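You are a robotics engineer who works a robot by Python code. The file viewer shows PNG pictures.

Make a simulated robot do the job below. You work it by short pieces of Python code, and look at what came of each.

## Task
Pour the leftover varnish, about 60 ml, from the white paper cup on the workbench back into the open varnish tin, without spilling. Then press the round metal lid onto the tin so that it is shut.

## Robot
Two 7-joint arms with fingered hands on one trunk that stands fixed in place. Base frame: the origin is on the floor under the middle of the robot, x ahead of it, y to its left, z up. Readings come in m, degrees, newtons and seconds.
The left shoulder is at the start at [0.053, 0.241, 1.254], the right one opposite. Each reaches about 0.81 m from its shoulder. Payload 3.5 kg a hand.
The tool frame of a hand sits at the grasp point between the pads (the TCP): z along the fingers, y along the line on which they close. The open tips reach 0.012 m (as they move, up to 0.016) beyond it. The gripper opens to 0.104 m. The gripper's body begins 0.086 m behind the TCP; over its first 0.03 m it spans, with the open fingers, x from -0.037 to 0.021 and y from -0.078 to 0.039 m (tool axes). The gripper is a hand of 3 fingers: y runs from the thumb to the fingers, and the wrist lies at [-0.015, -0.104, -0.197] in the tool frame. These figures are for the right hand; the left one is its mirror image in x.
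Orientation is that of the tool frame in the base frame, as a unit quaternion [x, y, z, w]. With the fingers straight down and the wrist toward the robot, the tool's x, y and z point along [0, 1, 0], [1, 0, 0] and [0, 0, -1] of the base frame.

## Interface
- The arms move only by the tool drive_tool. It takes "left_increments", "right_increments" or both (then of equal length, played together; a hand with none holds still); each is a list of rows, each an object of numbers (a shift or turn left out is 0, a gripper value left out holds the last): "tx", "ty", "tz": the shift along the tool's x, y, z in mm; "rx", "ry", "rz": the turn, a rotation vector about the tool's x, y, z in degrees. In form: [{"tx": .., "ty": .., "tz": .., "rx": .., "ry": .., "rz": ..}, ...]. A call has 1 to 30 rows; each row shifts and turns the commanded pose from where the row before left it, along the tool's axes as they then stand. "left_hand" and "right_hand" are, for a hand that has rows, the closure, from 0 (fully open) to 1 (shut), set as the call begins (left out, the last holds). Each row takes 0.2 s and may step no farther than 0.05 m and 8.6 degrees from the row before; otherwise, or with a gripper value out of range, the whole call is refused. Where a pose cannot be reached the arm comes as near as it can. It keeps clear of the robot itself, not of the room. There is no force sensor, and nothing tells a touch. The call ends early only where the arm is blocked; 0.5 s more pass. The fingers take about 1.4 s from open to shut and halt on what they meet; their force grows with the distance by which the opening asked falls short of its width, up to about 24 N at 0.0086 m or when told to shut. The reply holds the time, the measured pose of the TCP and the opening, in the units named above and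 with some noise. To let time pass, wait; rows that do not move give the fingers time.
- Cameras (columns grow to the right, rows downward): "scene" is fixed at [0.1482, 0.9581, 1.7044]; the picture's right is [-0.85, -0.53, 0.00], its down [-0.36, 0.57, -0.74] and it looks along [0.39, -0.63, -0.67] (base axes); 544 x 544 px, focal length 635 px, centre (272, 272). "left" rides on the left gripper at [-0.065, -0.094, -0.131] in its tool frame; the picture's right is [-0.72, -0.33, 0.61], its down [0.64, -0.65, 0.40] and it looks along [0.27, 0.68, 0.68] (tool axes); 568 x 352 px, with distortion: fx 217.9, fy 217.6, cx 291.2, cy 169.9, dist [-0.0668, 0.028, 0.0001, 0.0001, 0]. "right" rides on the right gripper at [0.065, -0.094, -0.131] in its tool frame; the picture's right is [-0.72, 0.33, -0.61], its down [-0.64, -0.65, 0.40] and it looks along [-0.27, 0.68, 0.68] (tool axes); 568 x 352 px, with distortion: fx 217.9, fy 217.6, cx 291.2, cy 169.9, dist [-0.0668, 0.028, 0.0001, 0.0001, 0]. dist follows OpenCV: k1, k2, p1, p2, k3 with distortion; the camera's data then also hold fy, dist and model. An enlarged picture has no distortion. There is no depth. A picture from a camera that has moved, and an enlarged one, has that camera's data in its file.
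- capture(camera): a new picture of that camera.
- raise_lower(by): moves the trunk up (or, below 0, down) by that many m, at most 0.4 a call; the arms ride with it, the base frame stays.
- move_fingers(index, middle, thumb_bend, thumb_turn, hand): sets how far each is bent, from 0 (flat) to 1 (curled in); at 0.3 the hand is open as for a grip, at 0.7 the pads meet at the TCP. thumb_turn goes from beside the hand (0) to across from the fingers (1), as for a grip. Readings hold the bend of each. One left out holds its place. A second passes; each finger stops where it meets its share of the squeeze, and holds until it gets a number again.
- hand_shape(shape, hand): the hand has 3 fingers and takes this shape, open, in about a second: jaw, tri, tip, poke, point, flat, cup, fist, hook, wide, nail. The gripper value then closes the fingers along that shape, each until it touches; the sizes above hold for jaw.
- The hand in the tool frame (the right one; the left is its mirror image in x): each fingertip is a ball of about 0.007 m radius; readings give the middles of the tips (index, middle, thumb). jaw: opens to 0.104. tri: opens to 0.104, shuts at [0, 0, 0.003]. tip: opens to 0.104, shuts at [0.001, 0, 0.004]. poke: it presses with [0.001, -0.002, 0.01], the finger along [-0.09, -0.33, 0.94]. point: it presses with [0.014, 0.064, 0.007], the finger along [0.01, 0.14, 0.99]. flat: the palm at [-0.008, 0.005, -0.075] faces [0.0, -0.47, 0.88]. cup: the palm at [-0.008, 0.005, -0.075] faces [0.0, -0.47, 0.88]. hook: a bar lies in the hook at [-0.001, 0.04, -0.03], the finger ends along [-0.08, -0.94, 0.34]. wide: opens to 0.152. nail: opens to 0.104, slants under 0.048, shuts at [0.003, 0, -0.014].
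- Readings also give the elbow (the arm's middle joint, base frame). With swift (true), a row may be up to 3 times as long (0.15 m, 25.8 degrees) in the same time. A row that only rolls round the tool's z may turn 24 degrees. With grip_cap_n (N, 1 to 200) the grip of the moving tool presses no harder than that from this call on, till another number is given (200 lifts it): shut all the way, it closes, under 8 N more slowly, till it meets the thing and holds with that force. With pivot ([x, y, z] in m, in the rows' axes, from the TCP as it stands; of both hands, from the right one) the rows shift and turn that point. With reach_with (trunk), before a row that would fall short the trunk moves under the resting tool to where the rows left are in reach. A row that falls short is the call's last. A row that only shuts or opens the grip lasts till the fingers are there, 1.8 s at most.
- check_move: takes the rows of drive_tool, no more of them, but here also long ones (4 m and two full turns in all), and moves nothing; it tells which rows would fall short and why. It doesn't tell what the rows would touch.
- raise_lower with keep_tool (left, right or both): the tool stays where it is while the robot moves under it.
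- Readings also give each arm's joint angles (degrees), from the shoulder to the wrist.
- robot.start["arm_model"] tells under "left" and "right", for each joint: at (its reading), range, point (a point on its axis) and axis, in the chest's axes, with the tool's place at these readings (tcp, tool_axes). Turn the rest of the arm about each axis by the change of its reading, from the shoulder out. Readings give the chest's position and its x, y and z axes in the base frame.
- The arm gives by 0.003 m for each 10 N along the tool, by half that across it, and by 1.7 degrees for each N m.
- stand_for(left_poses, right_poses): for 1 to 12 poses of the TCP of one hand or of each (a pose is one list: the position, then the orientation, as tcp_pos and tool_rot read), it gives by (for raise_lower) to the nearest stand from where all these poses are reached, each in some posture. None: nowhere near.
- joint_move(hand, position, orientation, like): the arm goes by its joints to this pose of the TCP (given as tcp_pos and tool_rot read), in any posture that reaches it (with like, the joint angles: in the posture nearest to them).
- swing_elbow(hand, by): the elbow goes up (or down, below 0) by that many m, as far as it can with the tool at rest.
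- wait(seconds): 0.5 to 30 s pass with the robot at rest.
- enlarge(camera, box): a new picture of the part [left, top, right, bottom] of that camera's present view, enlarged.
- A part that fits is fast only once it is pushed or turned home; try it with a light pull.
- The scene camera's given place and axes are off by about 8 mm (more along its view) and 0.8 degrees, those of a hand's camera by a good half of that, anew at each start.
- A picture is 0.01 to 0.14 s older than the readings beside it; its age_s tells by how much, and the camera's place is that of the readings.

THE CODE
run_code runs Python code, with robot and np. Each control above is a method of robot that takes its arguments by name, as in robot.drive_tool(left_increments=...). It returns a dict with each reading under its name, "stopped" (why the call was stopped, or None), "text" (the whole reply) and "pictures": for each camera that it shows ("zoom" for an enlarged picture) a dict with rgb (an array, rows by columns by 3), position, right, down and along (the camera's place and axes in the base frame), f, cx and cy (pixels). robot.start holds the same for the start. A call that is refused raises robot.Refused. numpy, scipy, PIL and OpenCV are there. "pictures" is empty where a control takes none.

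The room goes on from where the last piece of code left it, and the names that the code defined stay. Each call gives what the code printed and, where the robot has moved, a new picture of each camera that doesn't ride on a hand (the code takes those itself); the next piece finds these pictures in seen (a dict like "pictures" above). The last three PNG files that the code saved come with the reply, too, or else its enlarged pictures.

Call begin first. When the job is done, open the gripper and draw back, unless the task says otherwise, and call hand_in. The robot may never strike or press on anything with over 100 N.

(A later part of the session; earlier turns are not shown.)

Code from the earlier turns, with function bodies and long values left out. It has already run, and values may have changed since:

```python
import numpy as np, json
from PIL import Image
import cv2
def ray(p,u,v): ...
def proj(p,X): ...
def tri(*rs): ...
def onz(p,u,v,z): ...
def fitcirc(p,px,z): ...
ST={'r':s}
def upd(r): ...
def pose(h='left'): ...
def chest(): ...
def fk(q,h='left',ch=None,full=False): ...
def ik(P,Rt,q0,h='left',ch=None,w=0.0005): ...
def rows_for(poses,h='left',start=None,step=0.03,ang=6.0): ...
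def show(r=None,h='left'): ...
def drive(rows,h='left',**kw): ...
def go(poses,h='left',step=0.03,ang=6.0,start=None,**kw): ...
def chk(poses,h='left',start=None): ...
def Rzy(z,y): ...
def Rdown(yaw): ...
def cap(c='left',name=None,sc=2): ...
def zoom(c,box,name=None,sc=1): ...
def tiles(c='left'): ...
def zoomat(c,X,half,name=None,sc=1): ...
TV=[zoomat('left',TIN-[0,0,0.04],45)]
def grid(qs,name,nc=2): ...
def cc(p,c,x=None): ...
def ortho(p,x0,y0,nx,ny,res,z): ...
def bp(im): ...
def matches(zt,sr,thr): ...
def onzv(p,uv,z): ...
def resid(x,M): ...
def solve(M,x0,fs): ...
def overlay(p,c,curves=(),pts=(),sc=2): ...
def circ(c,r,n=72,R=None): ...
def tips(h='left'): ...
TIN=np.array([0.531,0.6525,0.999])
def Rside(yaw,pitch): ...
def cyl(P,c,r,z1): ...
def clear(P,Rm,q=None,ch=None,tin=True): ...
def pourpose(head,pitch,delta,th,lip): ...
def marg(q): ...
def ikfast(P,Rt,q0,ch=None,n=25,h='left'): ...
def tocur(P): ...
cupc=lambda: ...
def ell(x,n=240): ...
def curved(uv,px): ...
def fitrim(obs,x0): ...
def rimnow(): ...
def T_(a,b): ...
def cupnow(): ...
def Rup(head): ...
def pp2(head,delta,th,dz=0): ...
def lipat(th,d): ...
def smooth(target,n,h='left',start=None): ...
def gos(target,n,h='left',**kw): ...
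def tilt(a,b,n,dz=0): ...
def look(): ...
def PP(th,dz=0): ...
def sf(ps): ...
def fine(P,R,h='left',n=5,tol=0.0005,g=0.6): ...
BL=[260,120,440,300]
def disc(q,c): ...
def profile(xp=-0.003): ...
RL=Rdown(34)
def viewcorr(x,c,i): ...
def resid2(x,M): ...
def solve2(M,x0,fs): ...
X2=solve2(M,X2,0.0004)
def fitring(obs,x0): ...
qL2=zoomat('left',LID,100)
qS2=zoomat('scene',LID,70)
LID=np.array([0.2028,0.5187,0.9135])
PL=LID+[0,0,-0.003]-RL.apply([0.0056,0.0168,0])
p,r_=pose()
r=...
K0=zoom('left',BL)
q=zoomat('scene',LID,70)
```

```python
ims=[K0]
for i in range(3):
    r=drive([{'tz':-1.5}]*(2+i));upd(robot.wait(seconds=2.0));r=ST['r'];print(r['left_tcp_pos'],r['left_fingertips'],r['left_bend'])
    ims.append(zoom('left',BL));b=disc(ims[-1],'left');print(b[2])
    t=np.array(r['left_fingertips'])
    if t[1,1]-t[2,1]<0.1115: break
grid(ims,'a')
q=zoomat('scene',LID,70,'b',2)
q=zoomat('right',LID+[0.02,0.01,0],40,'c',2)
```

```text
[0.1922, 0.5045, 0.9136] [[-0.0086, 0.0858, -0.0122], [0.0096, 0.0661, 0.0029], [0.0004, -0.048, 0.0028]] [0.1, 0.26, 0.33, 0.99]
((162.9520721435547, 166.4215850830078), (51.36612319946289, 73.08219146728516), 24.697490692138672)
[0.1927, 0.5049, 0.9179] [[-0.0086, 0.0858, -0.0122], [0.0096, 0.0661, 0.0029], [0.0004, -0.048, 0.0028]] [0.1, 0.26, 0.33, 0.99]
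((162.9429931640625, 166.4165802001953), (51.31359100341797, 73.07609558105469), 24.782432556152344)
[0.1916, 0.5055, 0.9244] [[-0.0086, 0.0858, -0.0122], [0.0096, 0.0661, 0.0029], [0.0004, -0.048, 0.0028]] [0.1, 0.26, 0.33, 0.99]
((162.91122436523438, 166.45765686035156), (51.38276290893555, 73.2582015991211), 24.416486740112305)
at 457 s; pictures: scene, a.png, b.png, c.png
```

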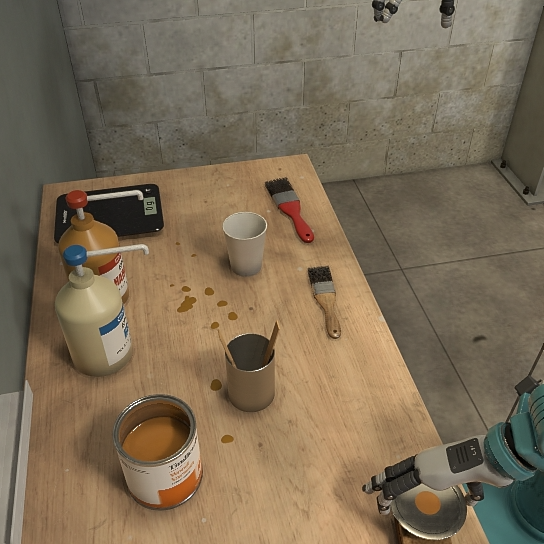

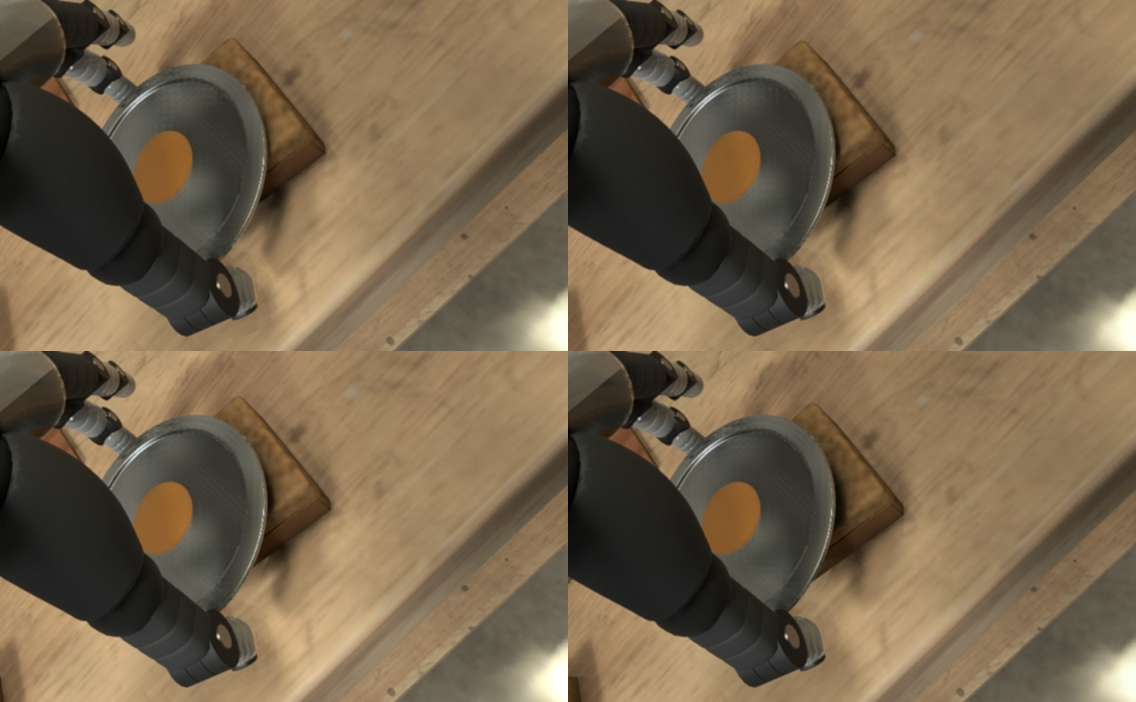

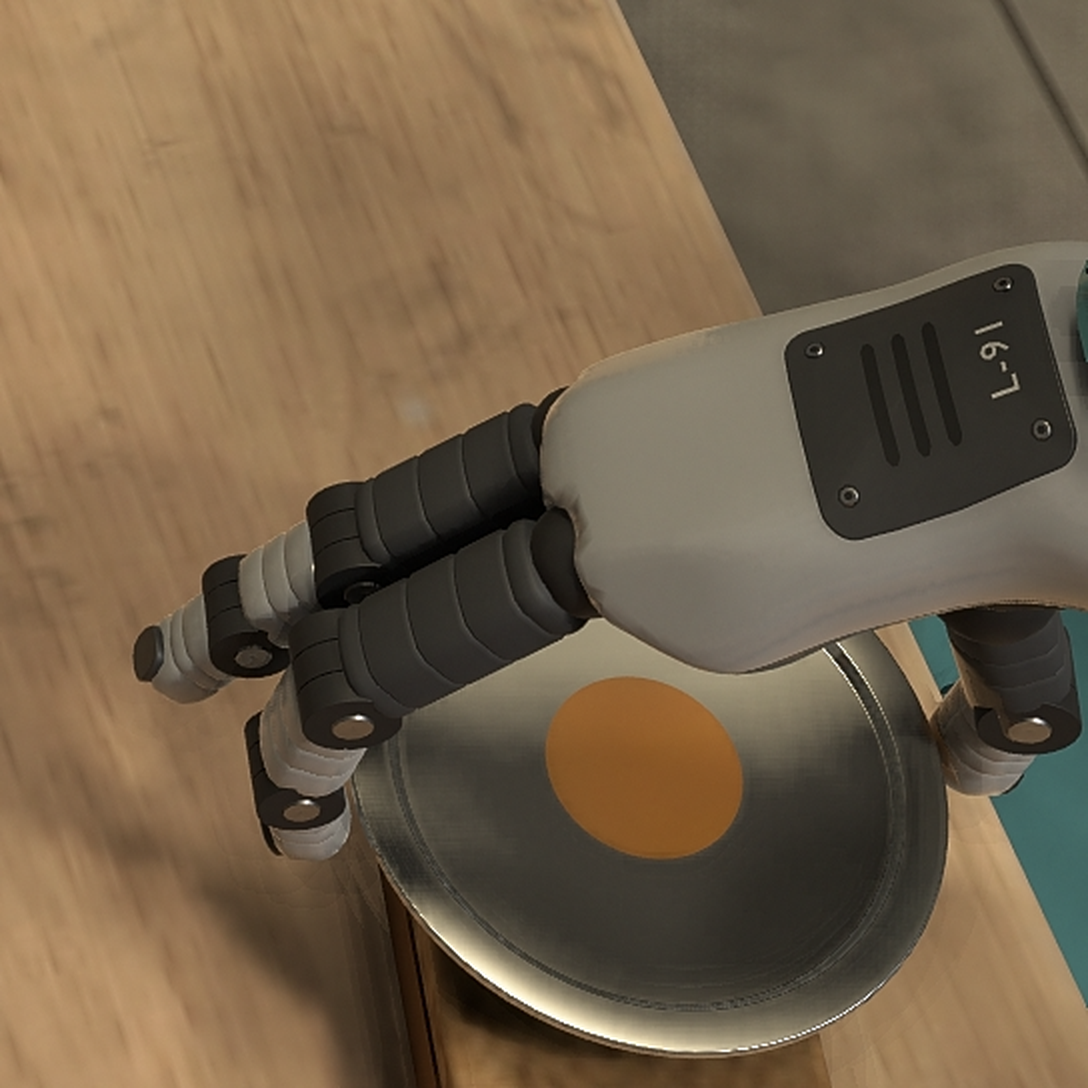

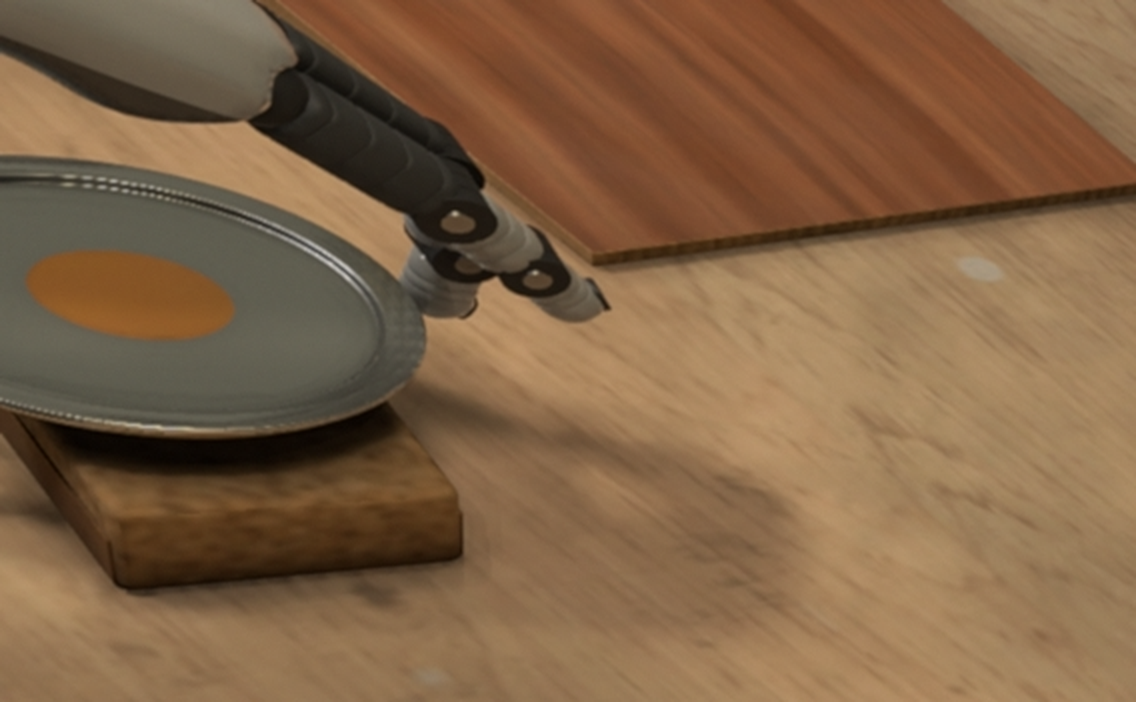

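```python
D0=b[2]
def lidchk():
    q=zoom('left',BL);b=disc(q,'left');print('disc',np.round(b[2][0],1),np.round(b[2][1],1),round(b[2][2],1),ST['r']['left_fingertips'][1:]);return q
gos((np.array([0.215,0.52,0.955]),RL),10);lidchk()
gos((np.array([0.34,0.60,0.99]),RL),16);lidchk()
gos((np.array([0.38,0.615,1.07]),RL),12);upd(robot.wait(seconds=0.5));lidchk()
TV.append(zoomat('left',TIN-[0,0,0.02],55));TSC=zoomat('scene',TIN-[0,0,0.02],55);TRC=zoomat('right',TIN,22)
def sat(q):
    im=cv2.GaussianBlur(q['rgb'].astype(np.float32),(0,0),0.8);return (im[...,0]-im[...,2])/(im[...,0]+20)
def edgepts(q,cam,c,r,dr=0.0035,n=72,sign=-1,thr=0.12,ch=None):
    S_=sat(q) if ch is None else ch;out=[];rs=np.linspace(r-dr,r+dr,57)
    for t in np.linspace(0,2*np.pi,n,endpoint=False):
        uv=proj(cam,np.array(c)+np.outer(rs,[np.cos(t),np.sin(t),0]))
        if uv.min()<2 or uv[:,0].max()>S_.shape[1]-2 or uv[:,1].max()>S_.shape[0]-2: continue
        v=cv2.remap(S_,(uv[:,0]-0.5).astype(np.float32)[None],(uv[:,1]-0.5).astype(np.float32)[None],cv2.INTER_LINEAR)[0]
        g=sign*(v[8:]-v[:-8]);k=g.argmax()
        if g[k]>thr and 0<k<len(g)-1: out.append(uv[k+4])
    return np.array(out)
obs=[(cc(TSC,'scene'),TSC)]+[(cc(TV[i],'left',viewcorr(X2,'left',i)),TV[i]) for i in (0,1,2)]+[(cc(TV[5],'left',viewcorr(X2,'left',15)),TV[5]),(cc(TV[6],'left'),TV[6])]
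ob=[(cam,edgepts(q,cam,TIN-[0,0,0.002],0.0462)) for cam,q in obs]
xt,e=fitring(ob,np.r_[TIN-[0,0,0.002],0.046]);print(xt,e,[len(o[1]) for o in ob])
for cam,px in ob: print(fitcirc(cam,px,xt[2]))
grid([overlay(TSC,'scene',[circ(xt[:3],xt[3])],sc=1),overlay(TV[6],'left',[circ(xt[:3],xt[3])],sc=1),overlay(TRC,'right',[circ(xt[:3],xt[3])],sc=1)],'a')
```

```text
err mm [ 0.6 -0.5  0.4] deg 0.23
t 459.5 stop None pos [0.2156, 0.5195, 0.9554] rot [0.469, 0.883, 0.0, -0.002] gap 0.12 q [-39.3, 19.9, 45.9, 127.8, 32.4, -66.1, 15.6] elb [-0.1335, 0.3636, 1.1165] chest [0.0177, -0.0003, 1.336]
disc [162.8 166.4] [51.6 73.2] 24.0 [[0.0096, 0.0661, 0.0029], [0.0004, -0.048, 0.0028]]
err mm [ 1.6 -0.5 -1.7] deg 0.23
t 463.0 stop None pos [0.3416, 0.5995, 0.9883] rot [0.469, 0.883, 0.0, -0.002] gap 0.12 q [-15.6, 41.9, 36.6, 103.5, 35.6, -71.4, 17.4] elb [-0.0073, 0.454, 1.1267] chest [0.0176, -0.0003, 1.336]
disc [163.  166.5] [51.3 73.5] 24.3 [[0.0096, 0.0661, 0.0029], [0.0004, -0.048, 0.0028]]
err mm [-2.5 -0.1  1.1] deg 0.23
t 465.6 stop None pos [0.3775, 0.6149, 1.0711] rot [0.469, 0.883, 0.0, -0.002] gap 0.12 q [-5.6, 53.0, 34.5, 100.2, 41.1, -80.7, 19.6] elb [0.0368, 0.4903, 1.1652] chest [0.0177, -0.0003, 1.336]
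disc [410.2  94.8] [17.7 24.1] 105.7 [[0.0096, 0.0661, 0.0029], [0.0004, -0.048, 0.0028]]
[0.5317 0.6521 0.9945 0.0463] 0.5133423938080666 [68, 44, 72, 72, 56, 60]
(array([0.5316, 0.6521, 0.0464]), np.float64(0.0022818849395777052))
(array([0.5312, 0.6519, 0.0461]), np.float64(0.0019473946689996108))
(array([0.5317, 0.6521, 0.0463]), np.float64(0.00023317509641495454))
(array([0.5317, 0.652 , 0.0463]), np.float64(0.00030049160174849127))
(array([0.5316, 0.6519, 0.0463]), np.float64(0.001223409026714986))
(array([0.533 , 0.6532, 0.0464]), np.float64(0.0021483483998406064))
at 466 s; pictures: scene, a.png
```

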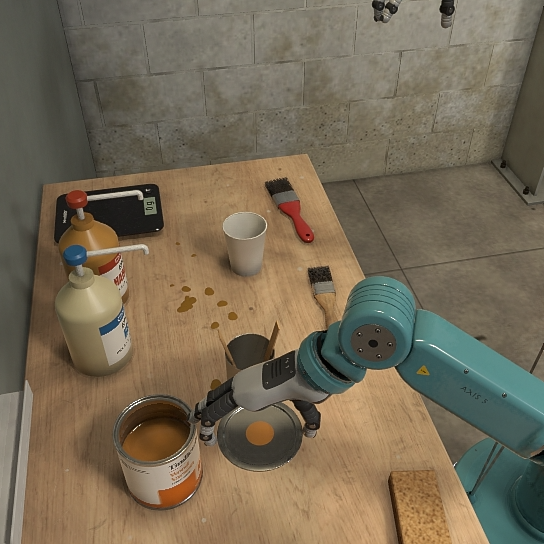

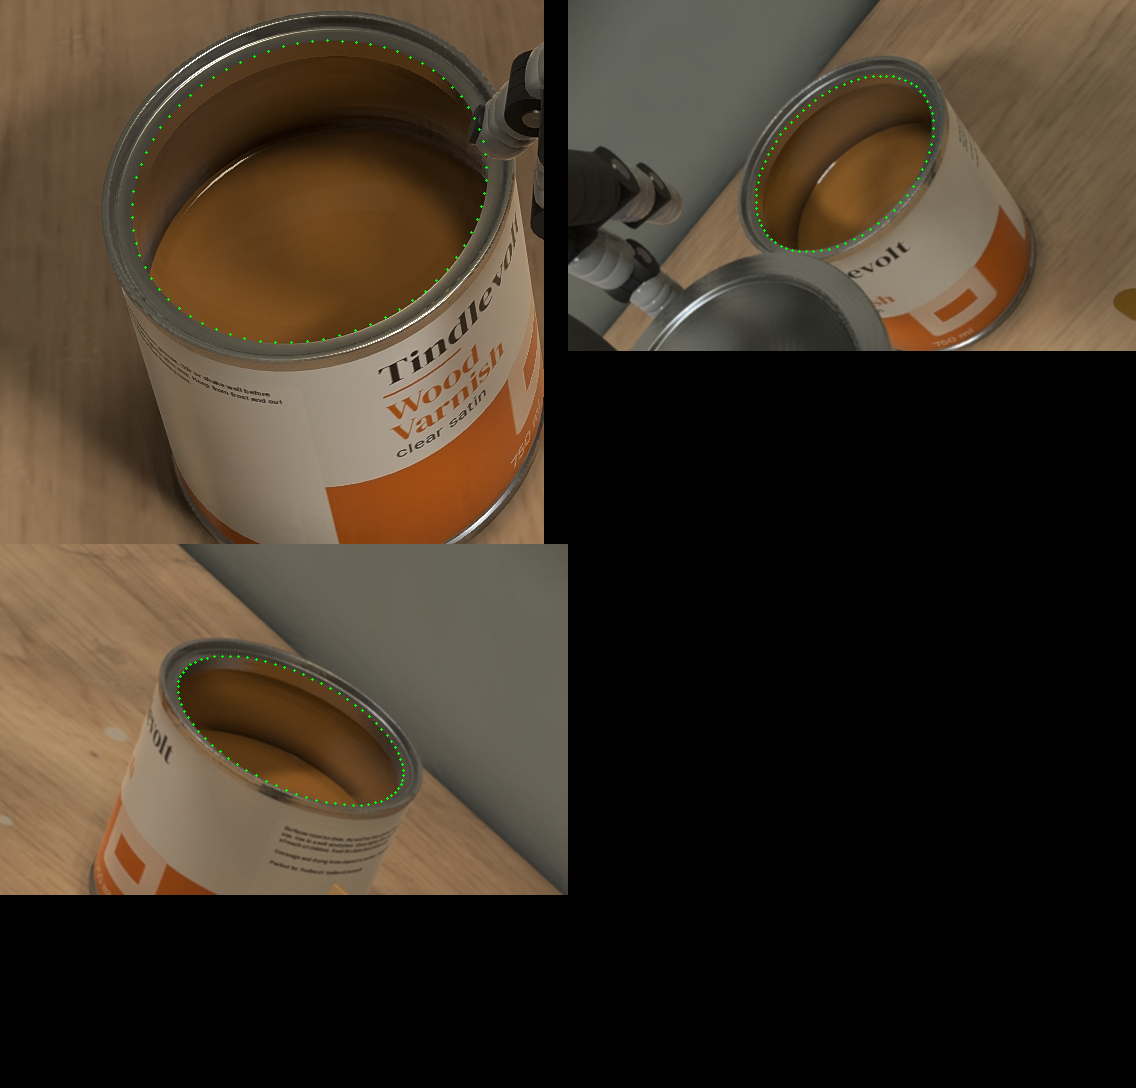

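```python
TC=np.array([0.5317,0.6521,0.9945])
b=disc(K0,'left');fc,e=fitcirc(cc(K0,'left'),b[1][::3],0.9129);p0,r0=K0['tcp'];LT=r0.inv().apply(np.r_[fc[:2],0.9129]-p0);print(fc,e,LT)
def tcp_for(lidz,R=RL,dxy=(0,0)): return np.r_[TC[:2]+dxy,lidz]-R.apply(LT)
gos((tcp_for(1.07),RL),14)
gos((tcp_for(1.03),RL),8);fine(tcp_for(1.03),RL,tol=0.0008,n=3);upd(robot.wait(seconds=0.5))
def discnear(q,c,Xc,R=None):
    cam=cc(q,c);return cam,edgepts(q,cam,Xc,0.0157,dr=0.004,n=48,thr=0.2)
def lidmeas():
    p,r=pose();Xc=p+r.apply(LT)
    qs=zoomat('scene',Xc,60);qr=zoomat('right',Xc,26);ql=zoom('left',[250,130,430,300])
    ob=[discnear(qs,'scene',Xc),discnear(qr,'right',Xc)];print([len(o[1]) for o in ob])
    print('by hand pose',(Xc-TC)*1000)
    for nm,(cam,px) in zip(('scene','right'),ob):
        if len(px)>10: f_,e=fitcirc(cam,px,Xc[2]);print(nm,(f_[:2]-TC[:2])*1000,f_[2],e)
    cv=[circ(Xc+[0,0,0.0007],0.0493),circ(TC,0.0463),circ(TC+[0,0,0.003],0.0535)]
    Image.fromarray(overlay(ql,'left',cv)).save('a.png');Image.fromarray(overlay(qs,'scene',cv)).save('b.png');Image.fromarray(overlay(qr,'right',cv)).save('c.png')
    return qs,qr,ql
show();Q=lidmeas()
```

```text
[0.1983 0.5151 0.0156] 0.00048764445060993714 [ 0.0054  0.0106 -0.0019]
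err mm [ 1.1846 -0.4328  0.8753] deg 0.35
t 469.2 stop None pos [0.5271, 0.6412, 1.069] rot [0.469, 0.883, 0.0, 0.003] gap 0.12 q [44.1, 50.6, -3.5, 58.1, 33.3, -69.6, 11.4] elb [0.1855, 0.4707, 1.2114] chest [0.0177, -0.0003, 1.336]
err mm [0.1846 0.4672 0.8753] deg 0.46
t 471.1 stop None pos [0.5261, 0.6421, 1.029] rot [0.469, 0.883, 0.0, 0.004] gap 0.12 q [41.0, 48.8, -3.1, 55.0, 32.9, -63.9, 10.9] elb [0.184, 0.4653, 1.1965] chest [0.0177, -0.0003, 1.336]
fine 2 [-1.6154 -0.3328 -0.6247] 0.37
t 473.1 stop None pos [0.5243, 0.6416, 1.0277] rot [0.469, 0.883, 0.001, 0.003] gap 0.12 q [40.6, 48.8, -3.0, 55.4, 33.0, -63.8, 11.0] elb [0.1804, 0.4667, 1.1966] chest [0.0176, -0.0003, 1.336]
[48, 15]
by hand pose [-1.6365 -0.0258 35.1003]
scene [-1.3105 -1.8115] 0.016304209830122127 0.0001312532982592554
right [-1.4067  1.5529] 0.016331989106416017 0.00015429755266858913
at 473 s; pictures: scene, a.png, b.png, c.png
```

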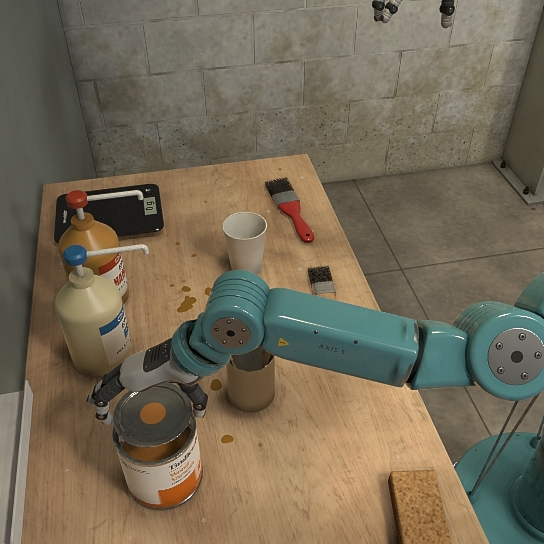

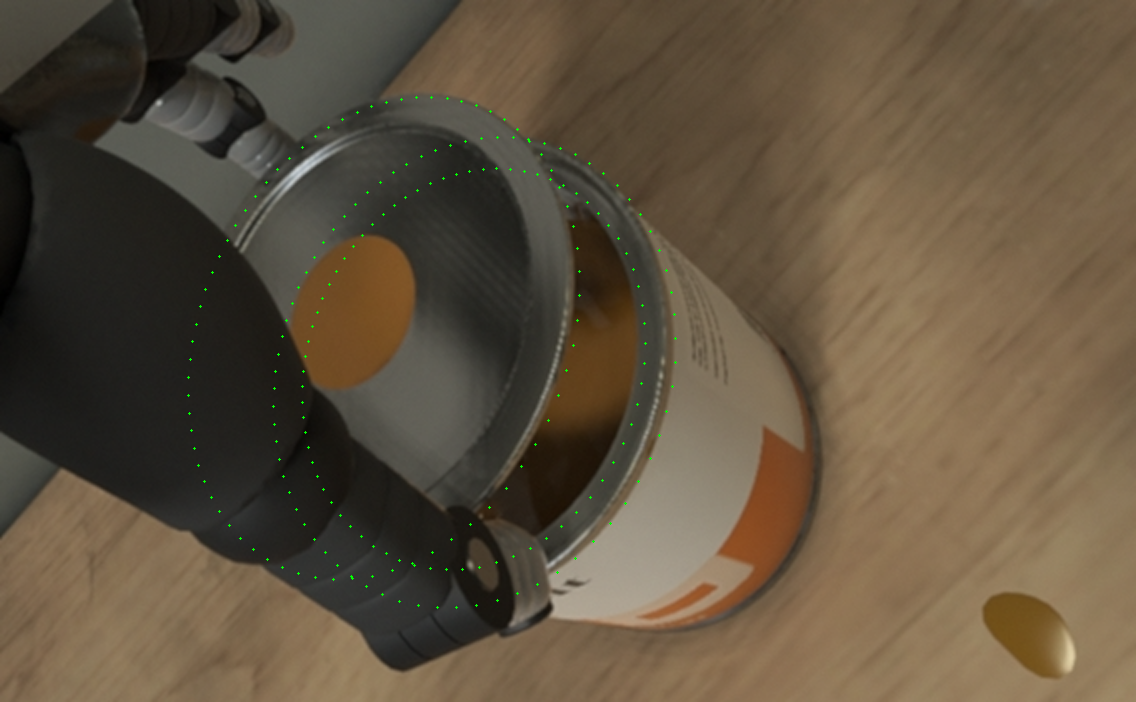

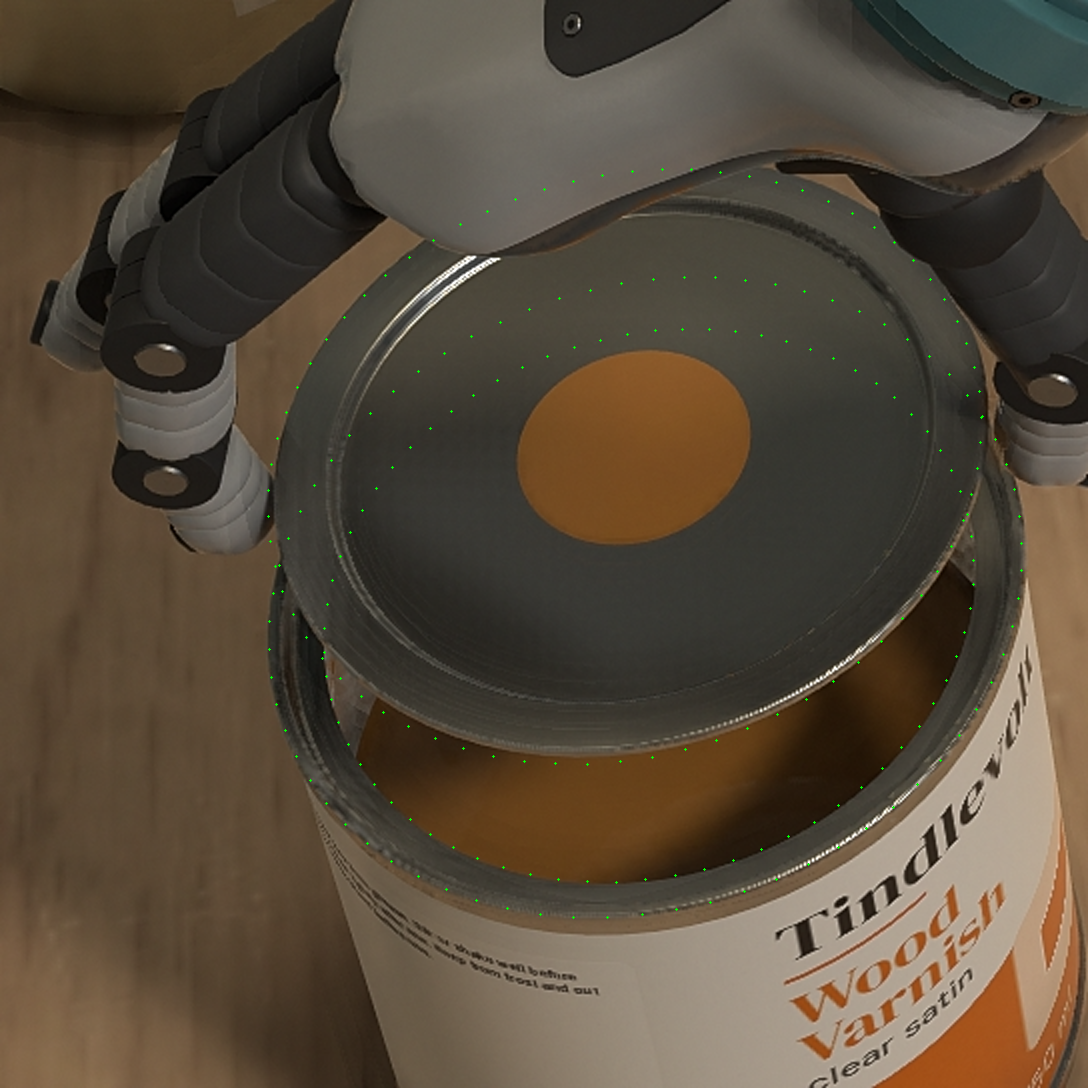

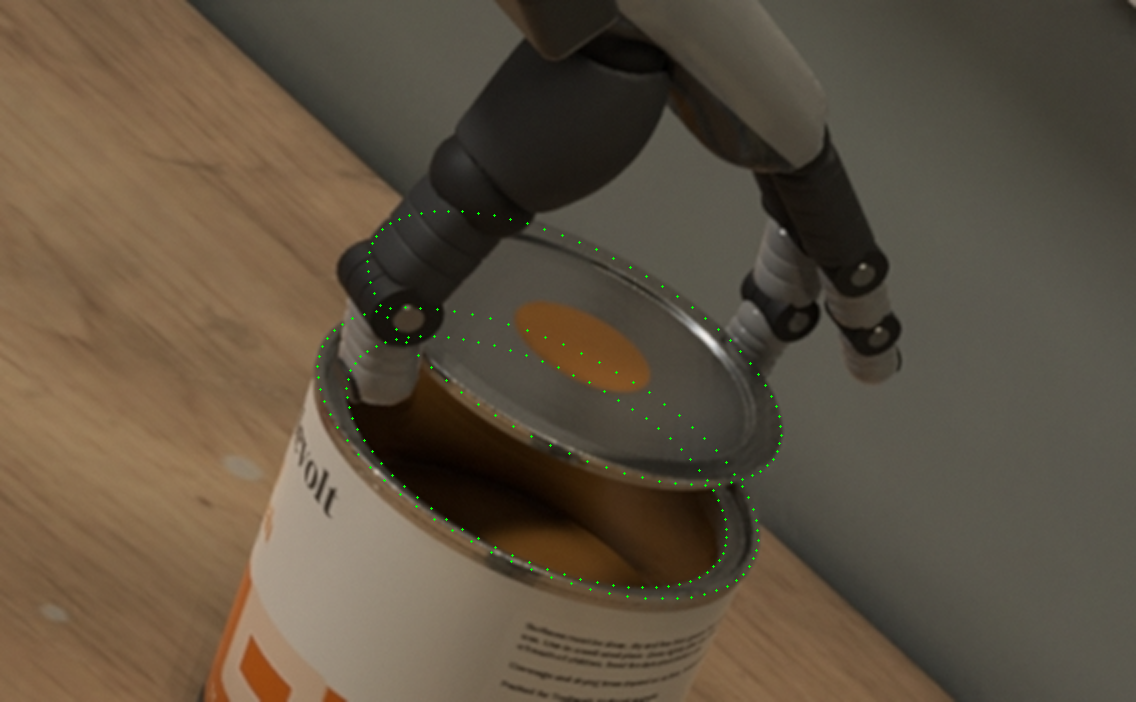

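```python
def lidpos(Xc=None):
    p,r=pose();Xc=p+r.apply(LT) if Xc is None else Xc
    qs=zoomat('scene',Xc,45);qr=zoomat('right',Xc,20)
    cs,cr=cc(qs,'scene'),cc(qr,'right')
    ps=edgepts(qs,cs,Xc,0.0160,dr=0.005,n=48,thr=0.18);pr=edgepts(qr,cr,Xc,0.0160,dr=0.005,n=48,thr=0.10)
    x,e=fitring([(cs,ps),(cr,pr)],np.r_[Xc,0.016])
    print('lid-tin mm',((x[:3]-TC)*1000).round(1),'r',round(x[3],4),'rms',round(e,2),len(ps),len(pr),'hand says',((Xc-TC)*1000).round(1))
    return x[:3]
def nudge(d,n=1):
    p,r=pose();v=r.inv().apply(np.array(d))*1000/n
    return drive([dict(tx=float(v[0]),ty=float(v[1]),tz=float(v[2]))]*n)
x=lidpos()
nudge([TC[0]-x[0],TC[1]-x[1],-0.016],8);upd(robot.wait(seconds=0.5))
for i in range(4):
    x=lidpos();d=TC[:2]-x[:2]
    if np.linalg.norm(d)<0.0006: break
    nudge([d[0]*0.6,d[1]*0.6,0]);upd(robot.wait(seconds=0.5))
show();Q=lidmeas()
```

```text
lid-tin mm [-2.  -1.2 36.4] r 0.0162 rms 0.11 48 48 hand says [-1.6 -0.  35.1]
lid-tin mm [ 0.6  0.2 20.4] r 0.0162 rms 0.11 48 48 hand says [ 1.7  0.7 19.1]
lid-tin mm [-0.5 -0.2 20.5] r 0.0162 rms 0.1 48 48 hand says [ 0.7  0.8 18.4]
t 476.4 stop None pos [0.5266, 0.6424, 1.011] rot [0.469, 0.883, 0.001, 0.003] gap 0.12 q [40.7, 47.8, -3.3, 52.5, 32.7, -61.1, 10.1] elb [0.186, 0.463, 1.1932] chest [0.0176, -0.0003, 1.336]
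[48, 13]
by hand pose [ 0.6635  0.7742 18.4003]
scene [ 0.71   -1.1397] 0.01632771634570873 0.00011933663071570649
right [0.2846 3.3331] 0.016296052221312262 0.00013704666119518719
at 476 s; pictures: scene, a.png, b.png, c.png
```

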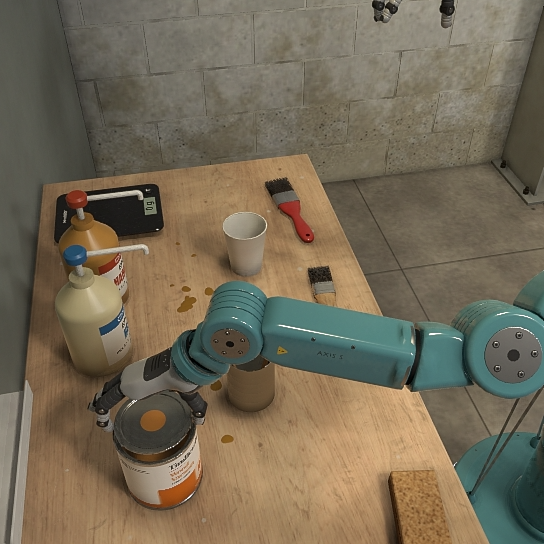

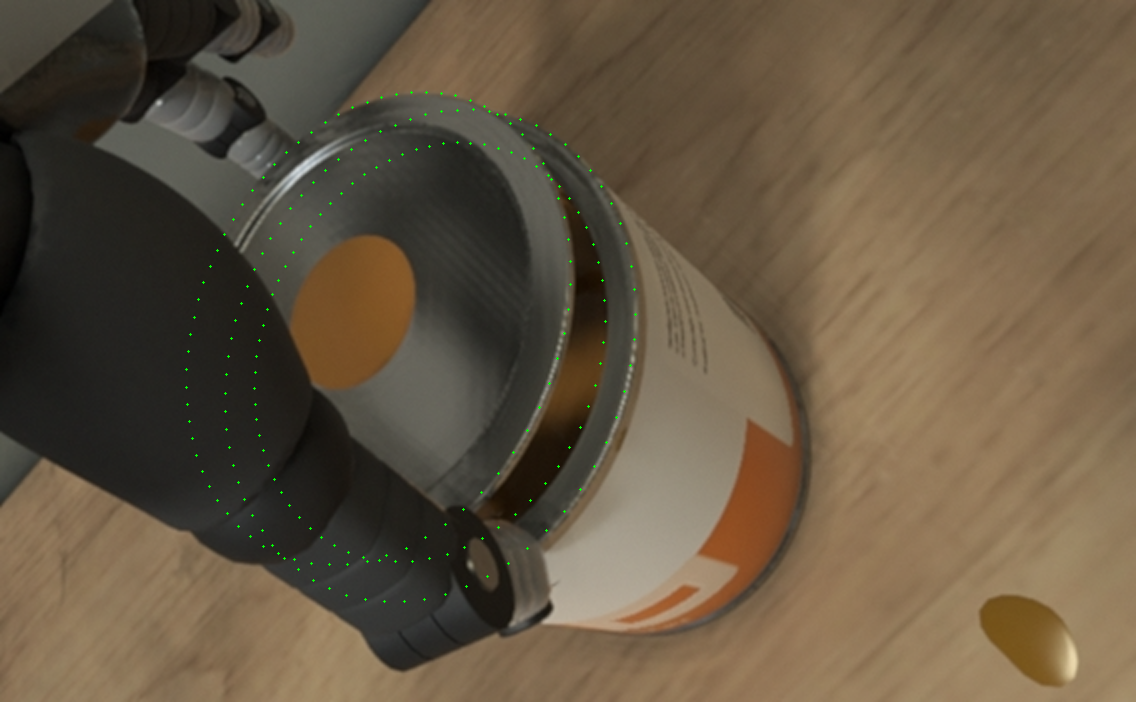

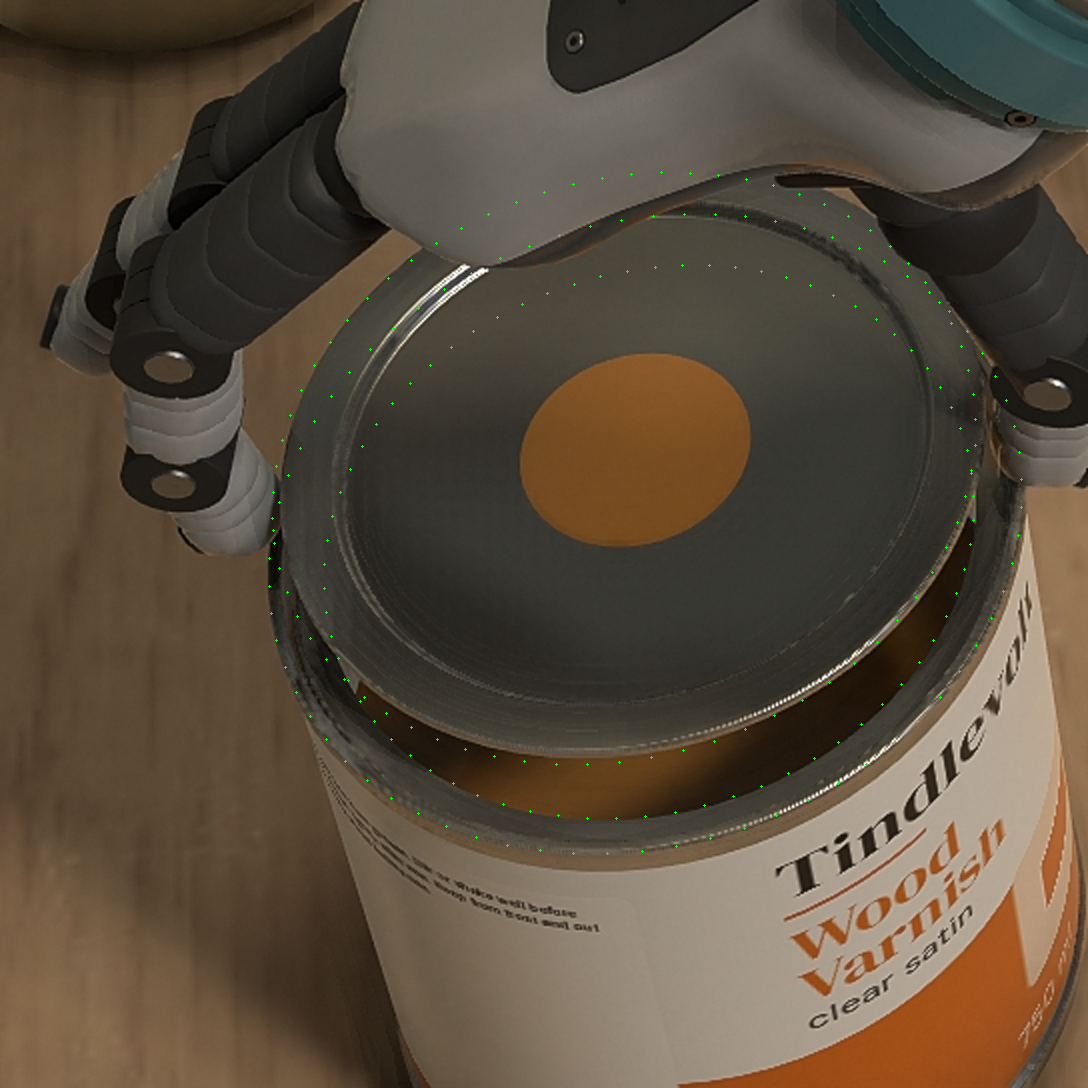

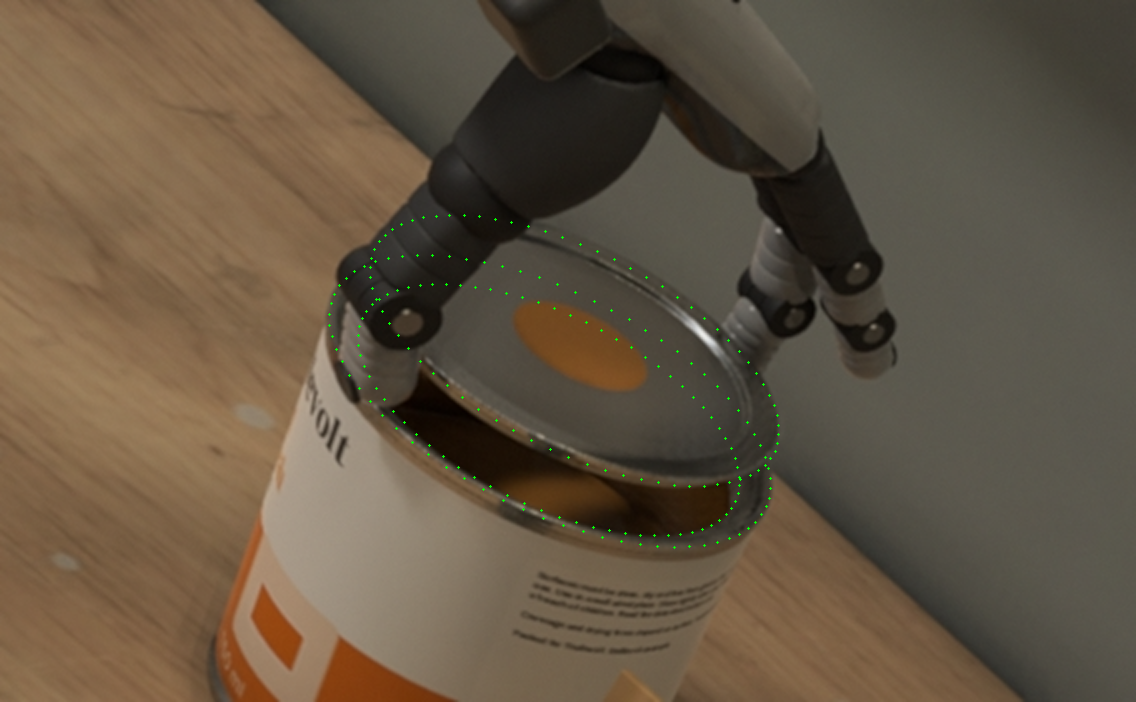

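```python
import inspect
show()
print(lidpos())
```

```text
t 476.4 stop None pos [0.5266, 0.6424, 1.011] rot [0.469, 0.883, 0.001, 0.003] gap 0.12 q [40.7, 47.8, -3.3, 52.5, 32.7, -61.1, 10.1] elb [0.186, 0.463, 1.1932] chest [0.0176, -0.0003, 1.336]
lid-tin mm [-0.6 -0.2 20.5] r 0.0162 rms 0.1 48 48 hand says [ 0.7  0.8 18.4]
[0.5311 0.6519 1.015 ]
at 476 s; pictures: 776_zoom.png, 778_zoom.png
```

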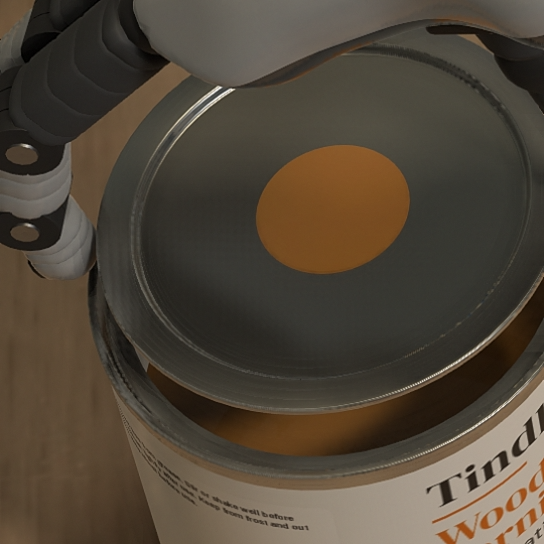

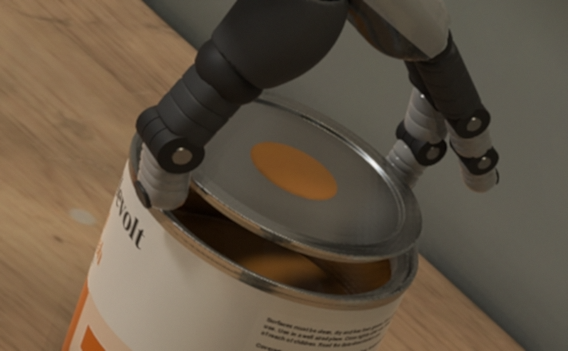

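```python
nudge([0.0005,0.0002,-0.003],2);show();print(tips().round(4))
X=lidpos()
```

```text
t 477.1 stop None pos [0.5269, 0.6431, 1.0089] rot [0.469, 0.883, 0.001, 0.003] gap 0.12 q [40.7, 47.6, -3.3, 52.1, 32.7, -60.7, 10.0] elb [0.1857, 0.4615, 1.1932] chest [0.0177, -0.0003, 1.336]
[[0.6027 0.684  1.0215]
 [0.5763 0.6881 1.0063]
 [0.4869 0.6166 1.0059]]
lid-tin mm [-0.3  0.  18.1] r 0.0162 rms 0.11 48 48 hand says [ 1.   1.5 16.3]
at 477 s; pictures: scene, 781_zoom.png, 783_zoom.png
```

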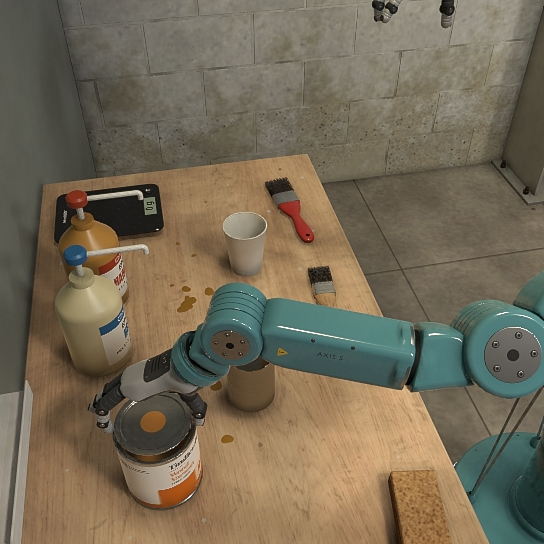

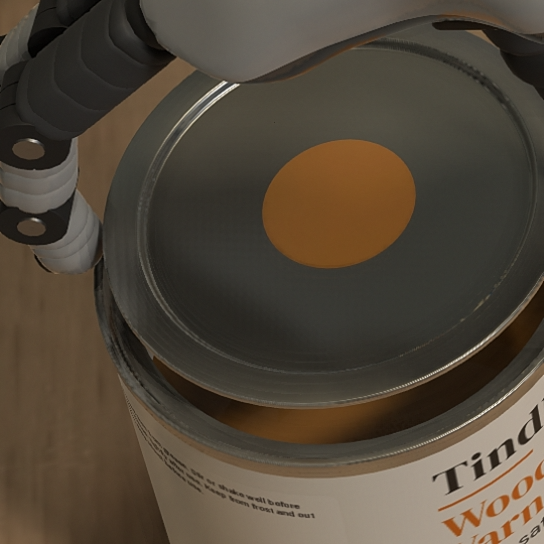

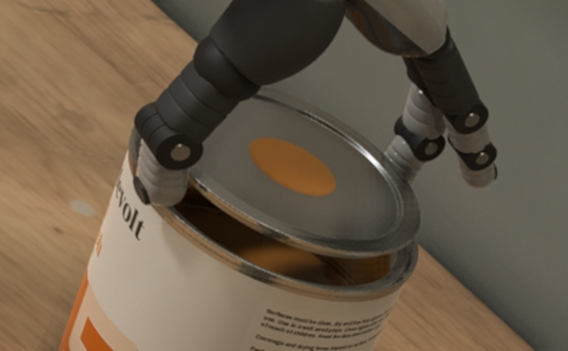

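```python
nudge([0.0002,0.0,-0.0025],2);show();print(tips().round(4), ST['r']['left_fingertips'])
X=lidpos()
```

```text
t 477.9 stop None pos [0.5277, 0.6432, 1.0071] rot [0.469, 0.883, 0.001, 0.003] gap 0.12 q [41.3, 47.3, -3.6, 50.9, 32.5, -60.1, 9.6] elb [0.1881, 0.4619, 1.1942] chest [0.0176, -0.0003, 1.336]
[[0.6035 0.6841 1.0197]
 [0.5771 0.6882 1.0045]
 [0.4877 0.6167 1.0041]] [[-0.0086, 0.0858, -0.0122], [0.0096, 0.0661, 0.0029], [0.0004, -0.048, 0.0028]]
lid-tin mm [ 0.8  0.6 15.4] r 0.0162 rms 0.09 48 48 hand says [ 1.8  1.6 14.5]
at 478 s; pictures: scene, 787_zoom.png, 789_zoom.png
```

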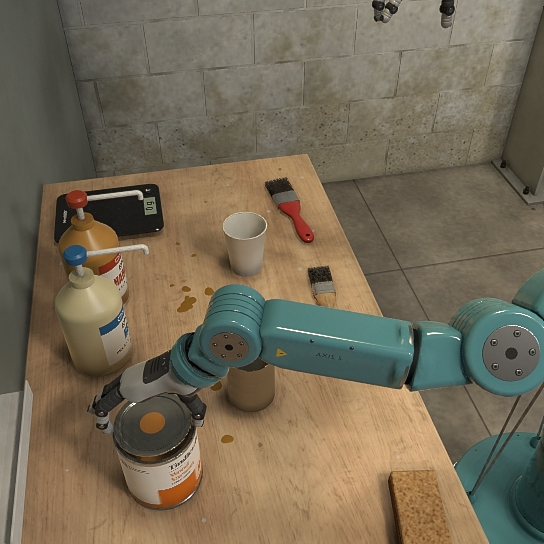

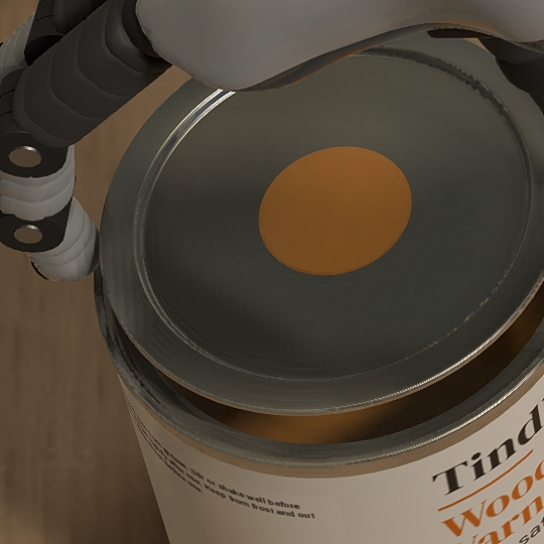

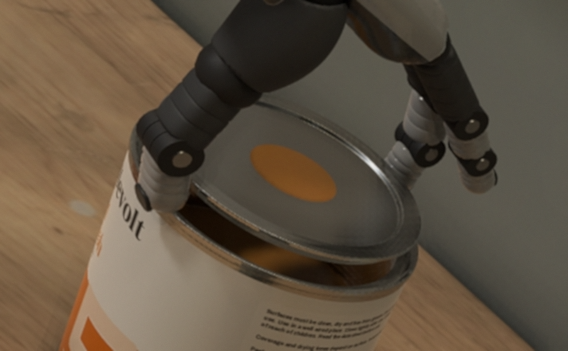

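```python
nudge([-0.0008,-0.0006,-0.002],2);show();print(tips().round(4), ST['r']['left_fingertips'])
X=lidpos()
ql=zoom('left',[250,130,430,300],'a')
```

```text
t 478.8 stop None pos [0.5263, 0.6439, 1.0056] rot [0.469, 0.883, 0.001, 0.003] gap 0.1194 q [40.8, 47.3, -3.4, 51.3, 32.5, -60.0, 9.8] elb [0.1874, 0.4618, 1.1926] chest [0.0175, -0.0005, 1.336]
[[0.6021 0.6848 1.0182]
 [0.5759 0.6919 1.0028]
 [0.4863 0.6174 1.0026]] [[-0.0086, 0.0858, -0.0122], [0.012, 0.0679, 0.0031], [0.0004, -0.048, 0.0028]]
lid-tin mm [ 0.5  0.8 13.2] r 0.0162 rms 0.19 48 48 hand says [ 0.4  2.3 13. ]
at 479 s; pictures: scene, a.png
```

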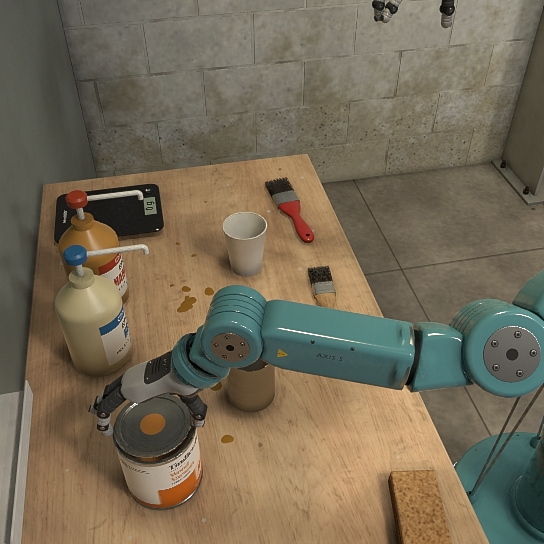

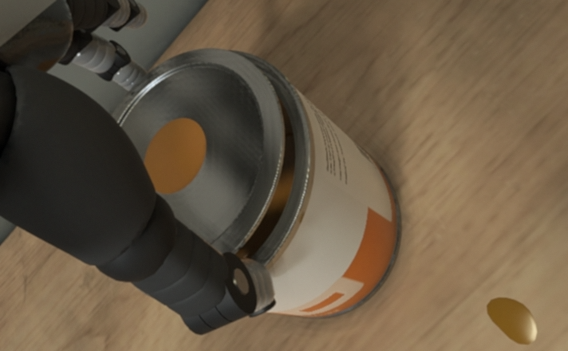

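```python
qs=zoomat('scene',X,45,'a');qr=zoomat('right',X,22,'b')
print(ST['r']['left_fingertips'], {k:v for k,v in ST['r'].items() if 'bend' in k or 'finger' in k})
```

```text
[[-0.0086, 0.0858, -0.0122], [0.012, 0.0679, 0.0031], [0.0004, -0.048, 0.0028]] {'left_finger_gap': 0.1194, 'left_bend': [0.1, 0.25, 0.33, 0.99], 'left_fingertips': [[-0.0086, 0.0858, -0.0122], [0.012, 0.0679, 0.0031], [0.0004, -0.048, 0.0028]], 'right_finger_gap': 0.1036, 'right_bend': [0.3, 0.3, 0.3, 0.97], 'right_fingertips': [[0.0059, 0.0584, 0.003], [-0.011, 0.059, 0.0041], [0.0001, -0.0593, 0.0021]]}
at 479 s; pictures: a.png, b.png
```

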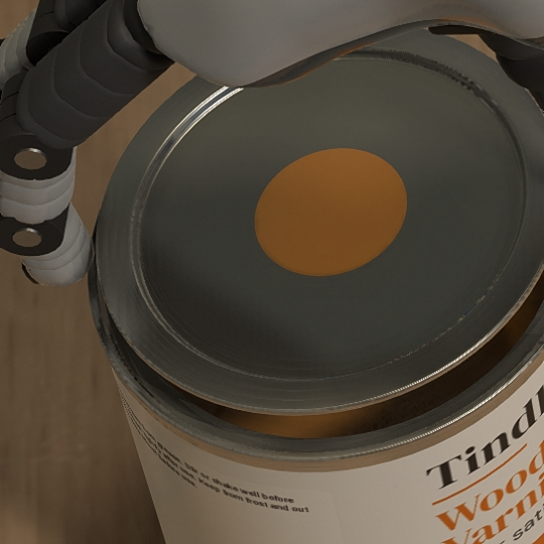

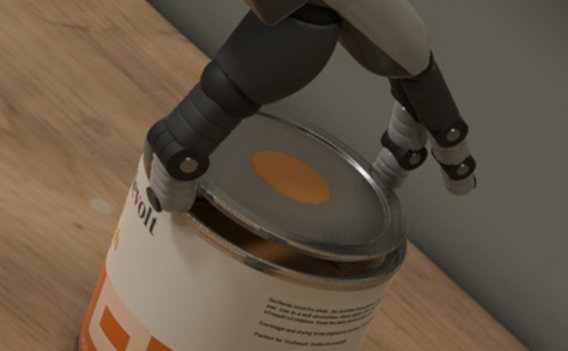

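```python
for m in (0.245,0.235):
    upd(robot.move_fingers(middle=m,hand='left'));print(m,ST['r']['left_fingertips'],ST['r']['left_bend'])
X=lidpos(X-[0,0,0.002])
```

```text
0.245 [[-0.0086, 0.0858, -0.0122], [0.01, 0.0697, 0.0021], [0.0, -0.0475, 0.0029]] [0.1, 0.24, 0.33, 1.0]
0.235 [[-0.0086, 0.0858, -0.0122], [0.0108, 0.071, 0.002], [0.0, -0.0475, 0.0029]] [0.1, 0.23, 0.33, 1.0]
lid-tin mm [1.8 0.8 6. ] r 0.0162 rms 0.07 48 14 hand says [ 0.5  0.8 11.2]
at 481 s; pictures: scene, 805_zoom.png, 807_zoom.png
```

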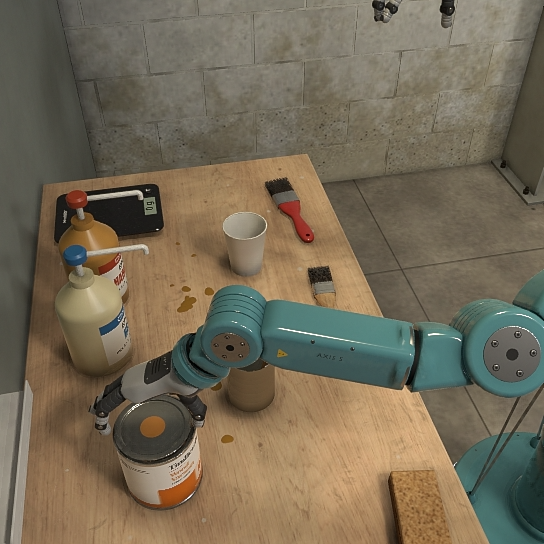

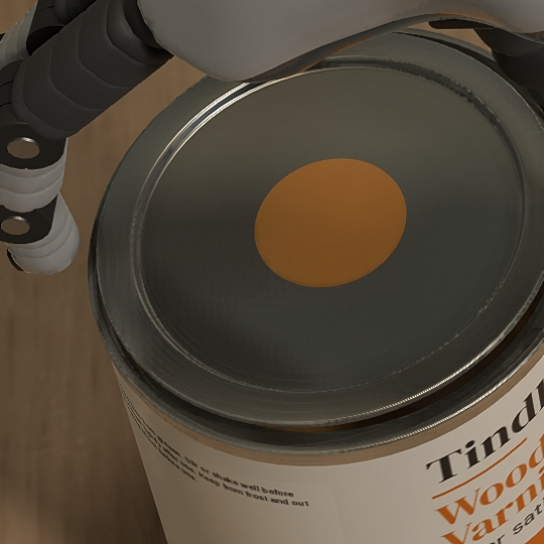

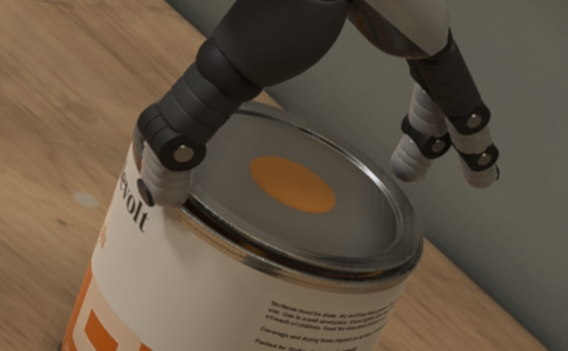

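```python
upd(robot.move_fingers(middle=0.19,hand='left'));print(ST['r']['left_fingertips'])
drive([dict(ty=-2.0,tz=-0.5),dict(ty=-2.0,tz=-1.0)]);show()
X=lidpos(X)
```

```text
[[-0.0086, 0.0858, -0.0122], [0.0109, 0.077, 0.0], [0.0, -0.0475, 0.0029]]
t 482.3 stop None pos [0.5229, 0.6392, 1.0062] rot [0.469, 0.883, 0.001, 0.003] gap 0.1175 q [38.9, 47.7, -2.8, 53.9, 32.7, -60.9, 11.0] elb [0.1814, 0.463, 1.1864] chest [0.0177, -0.0003, 1.336]
lid-tin mm [1.8 0.8 5.9] r 0.0162 rms 0.08 48 48 hand says [1.8 0.8 6. ]
at 482 s; pictures: scene, 812_zoom.png, 814_zoom.png
```

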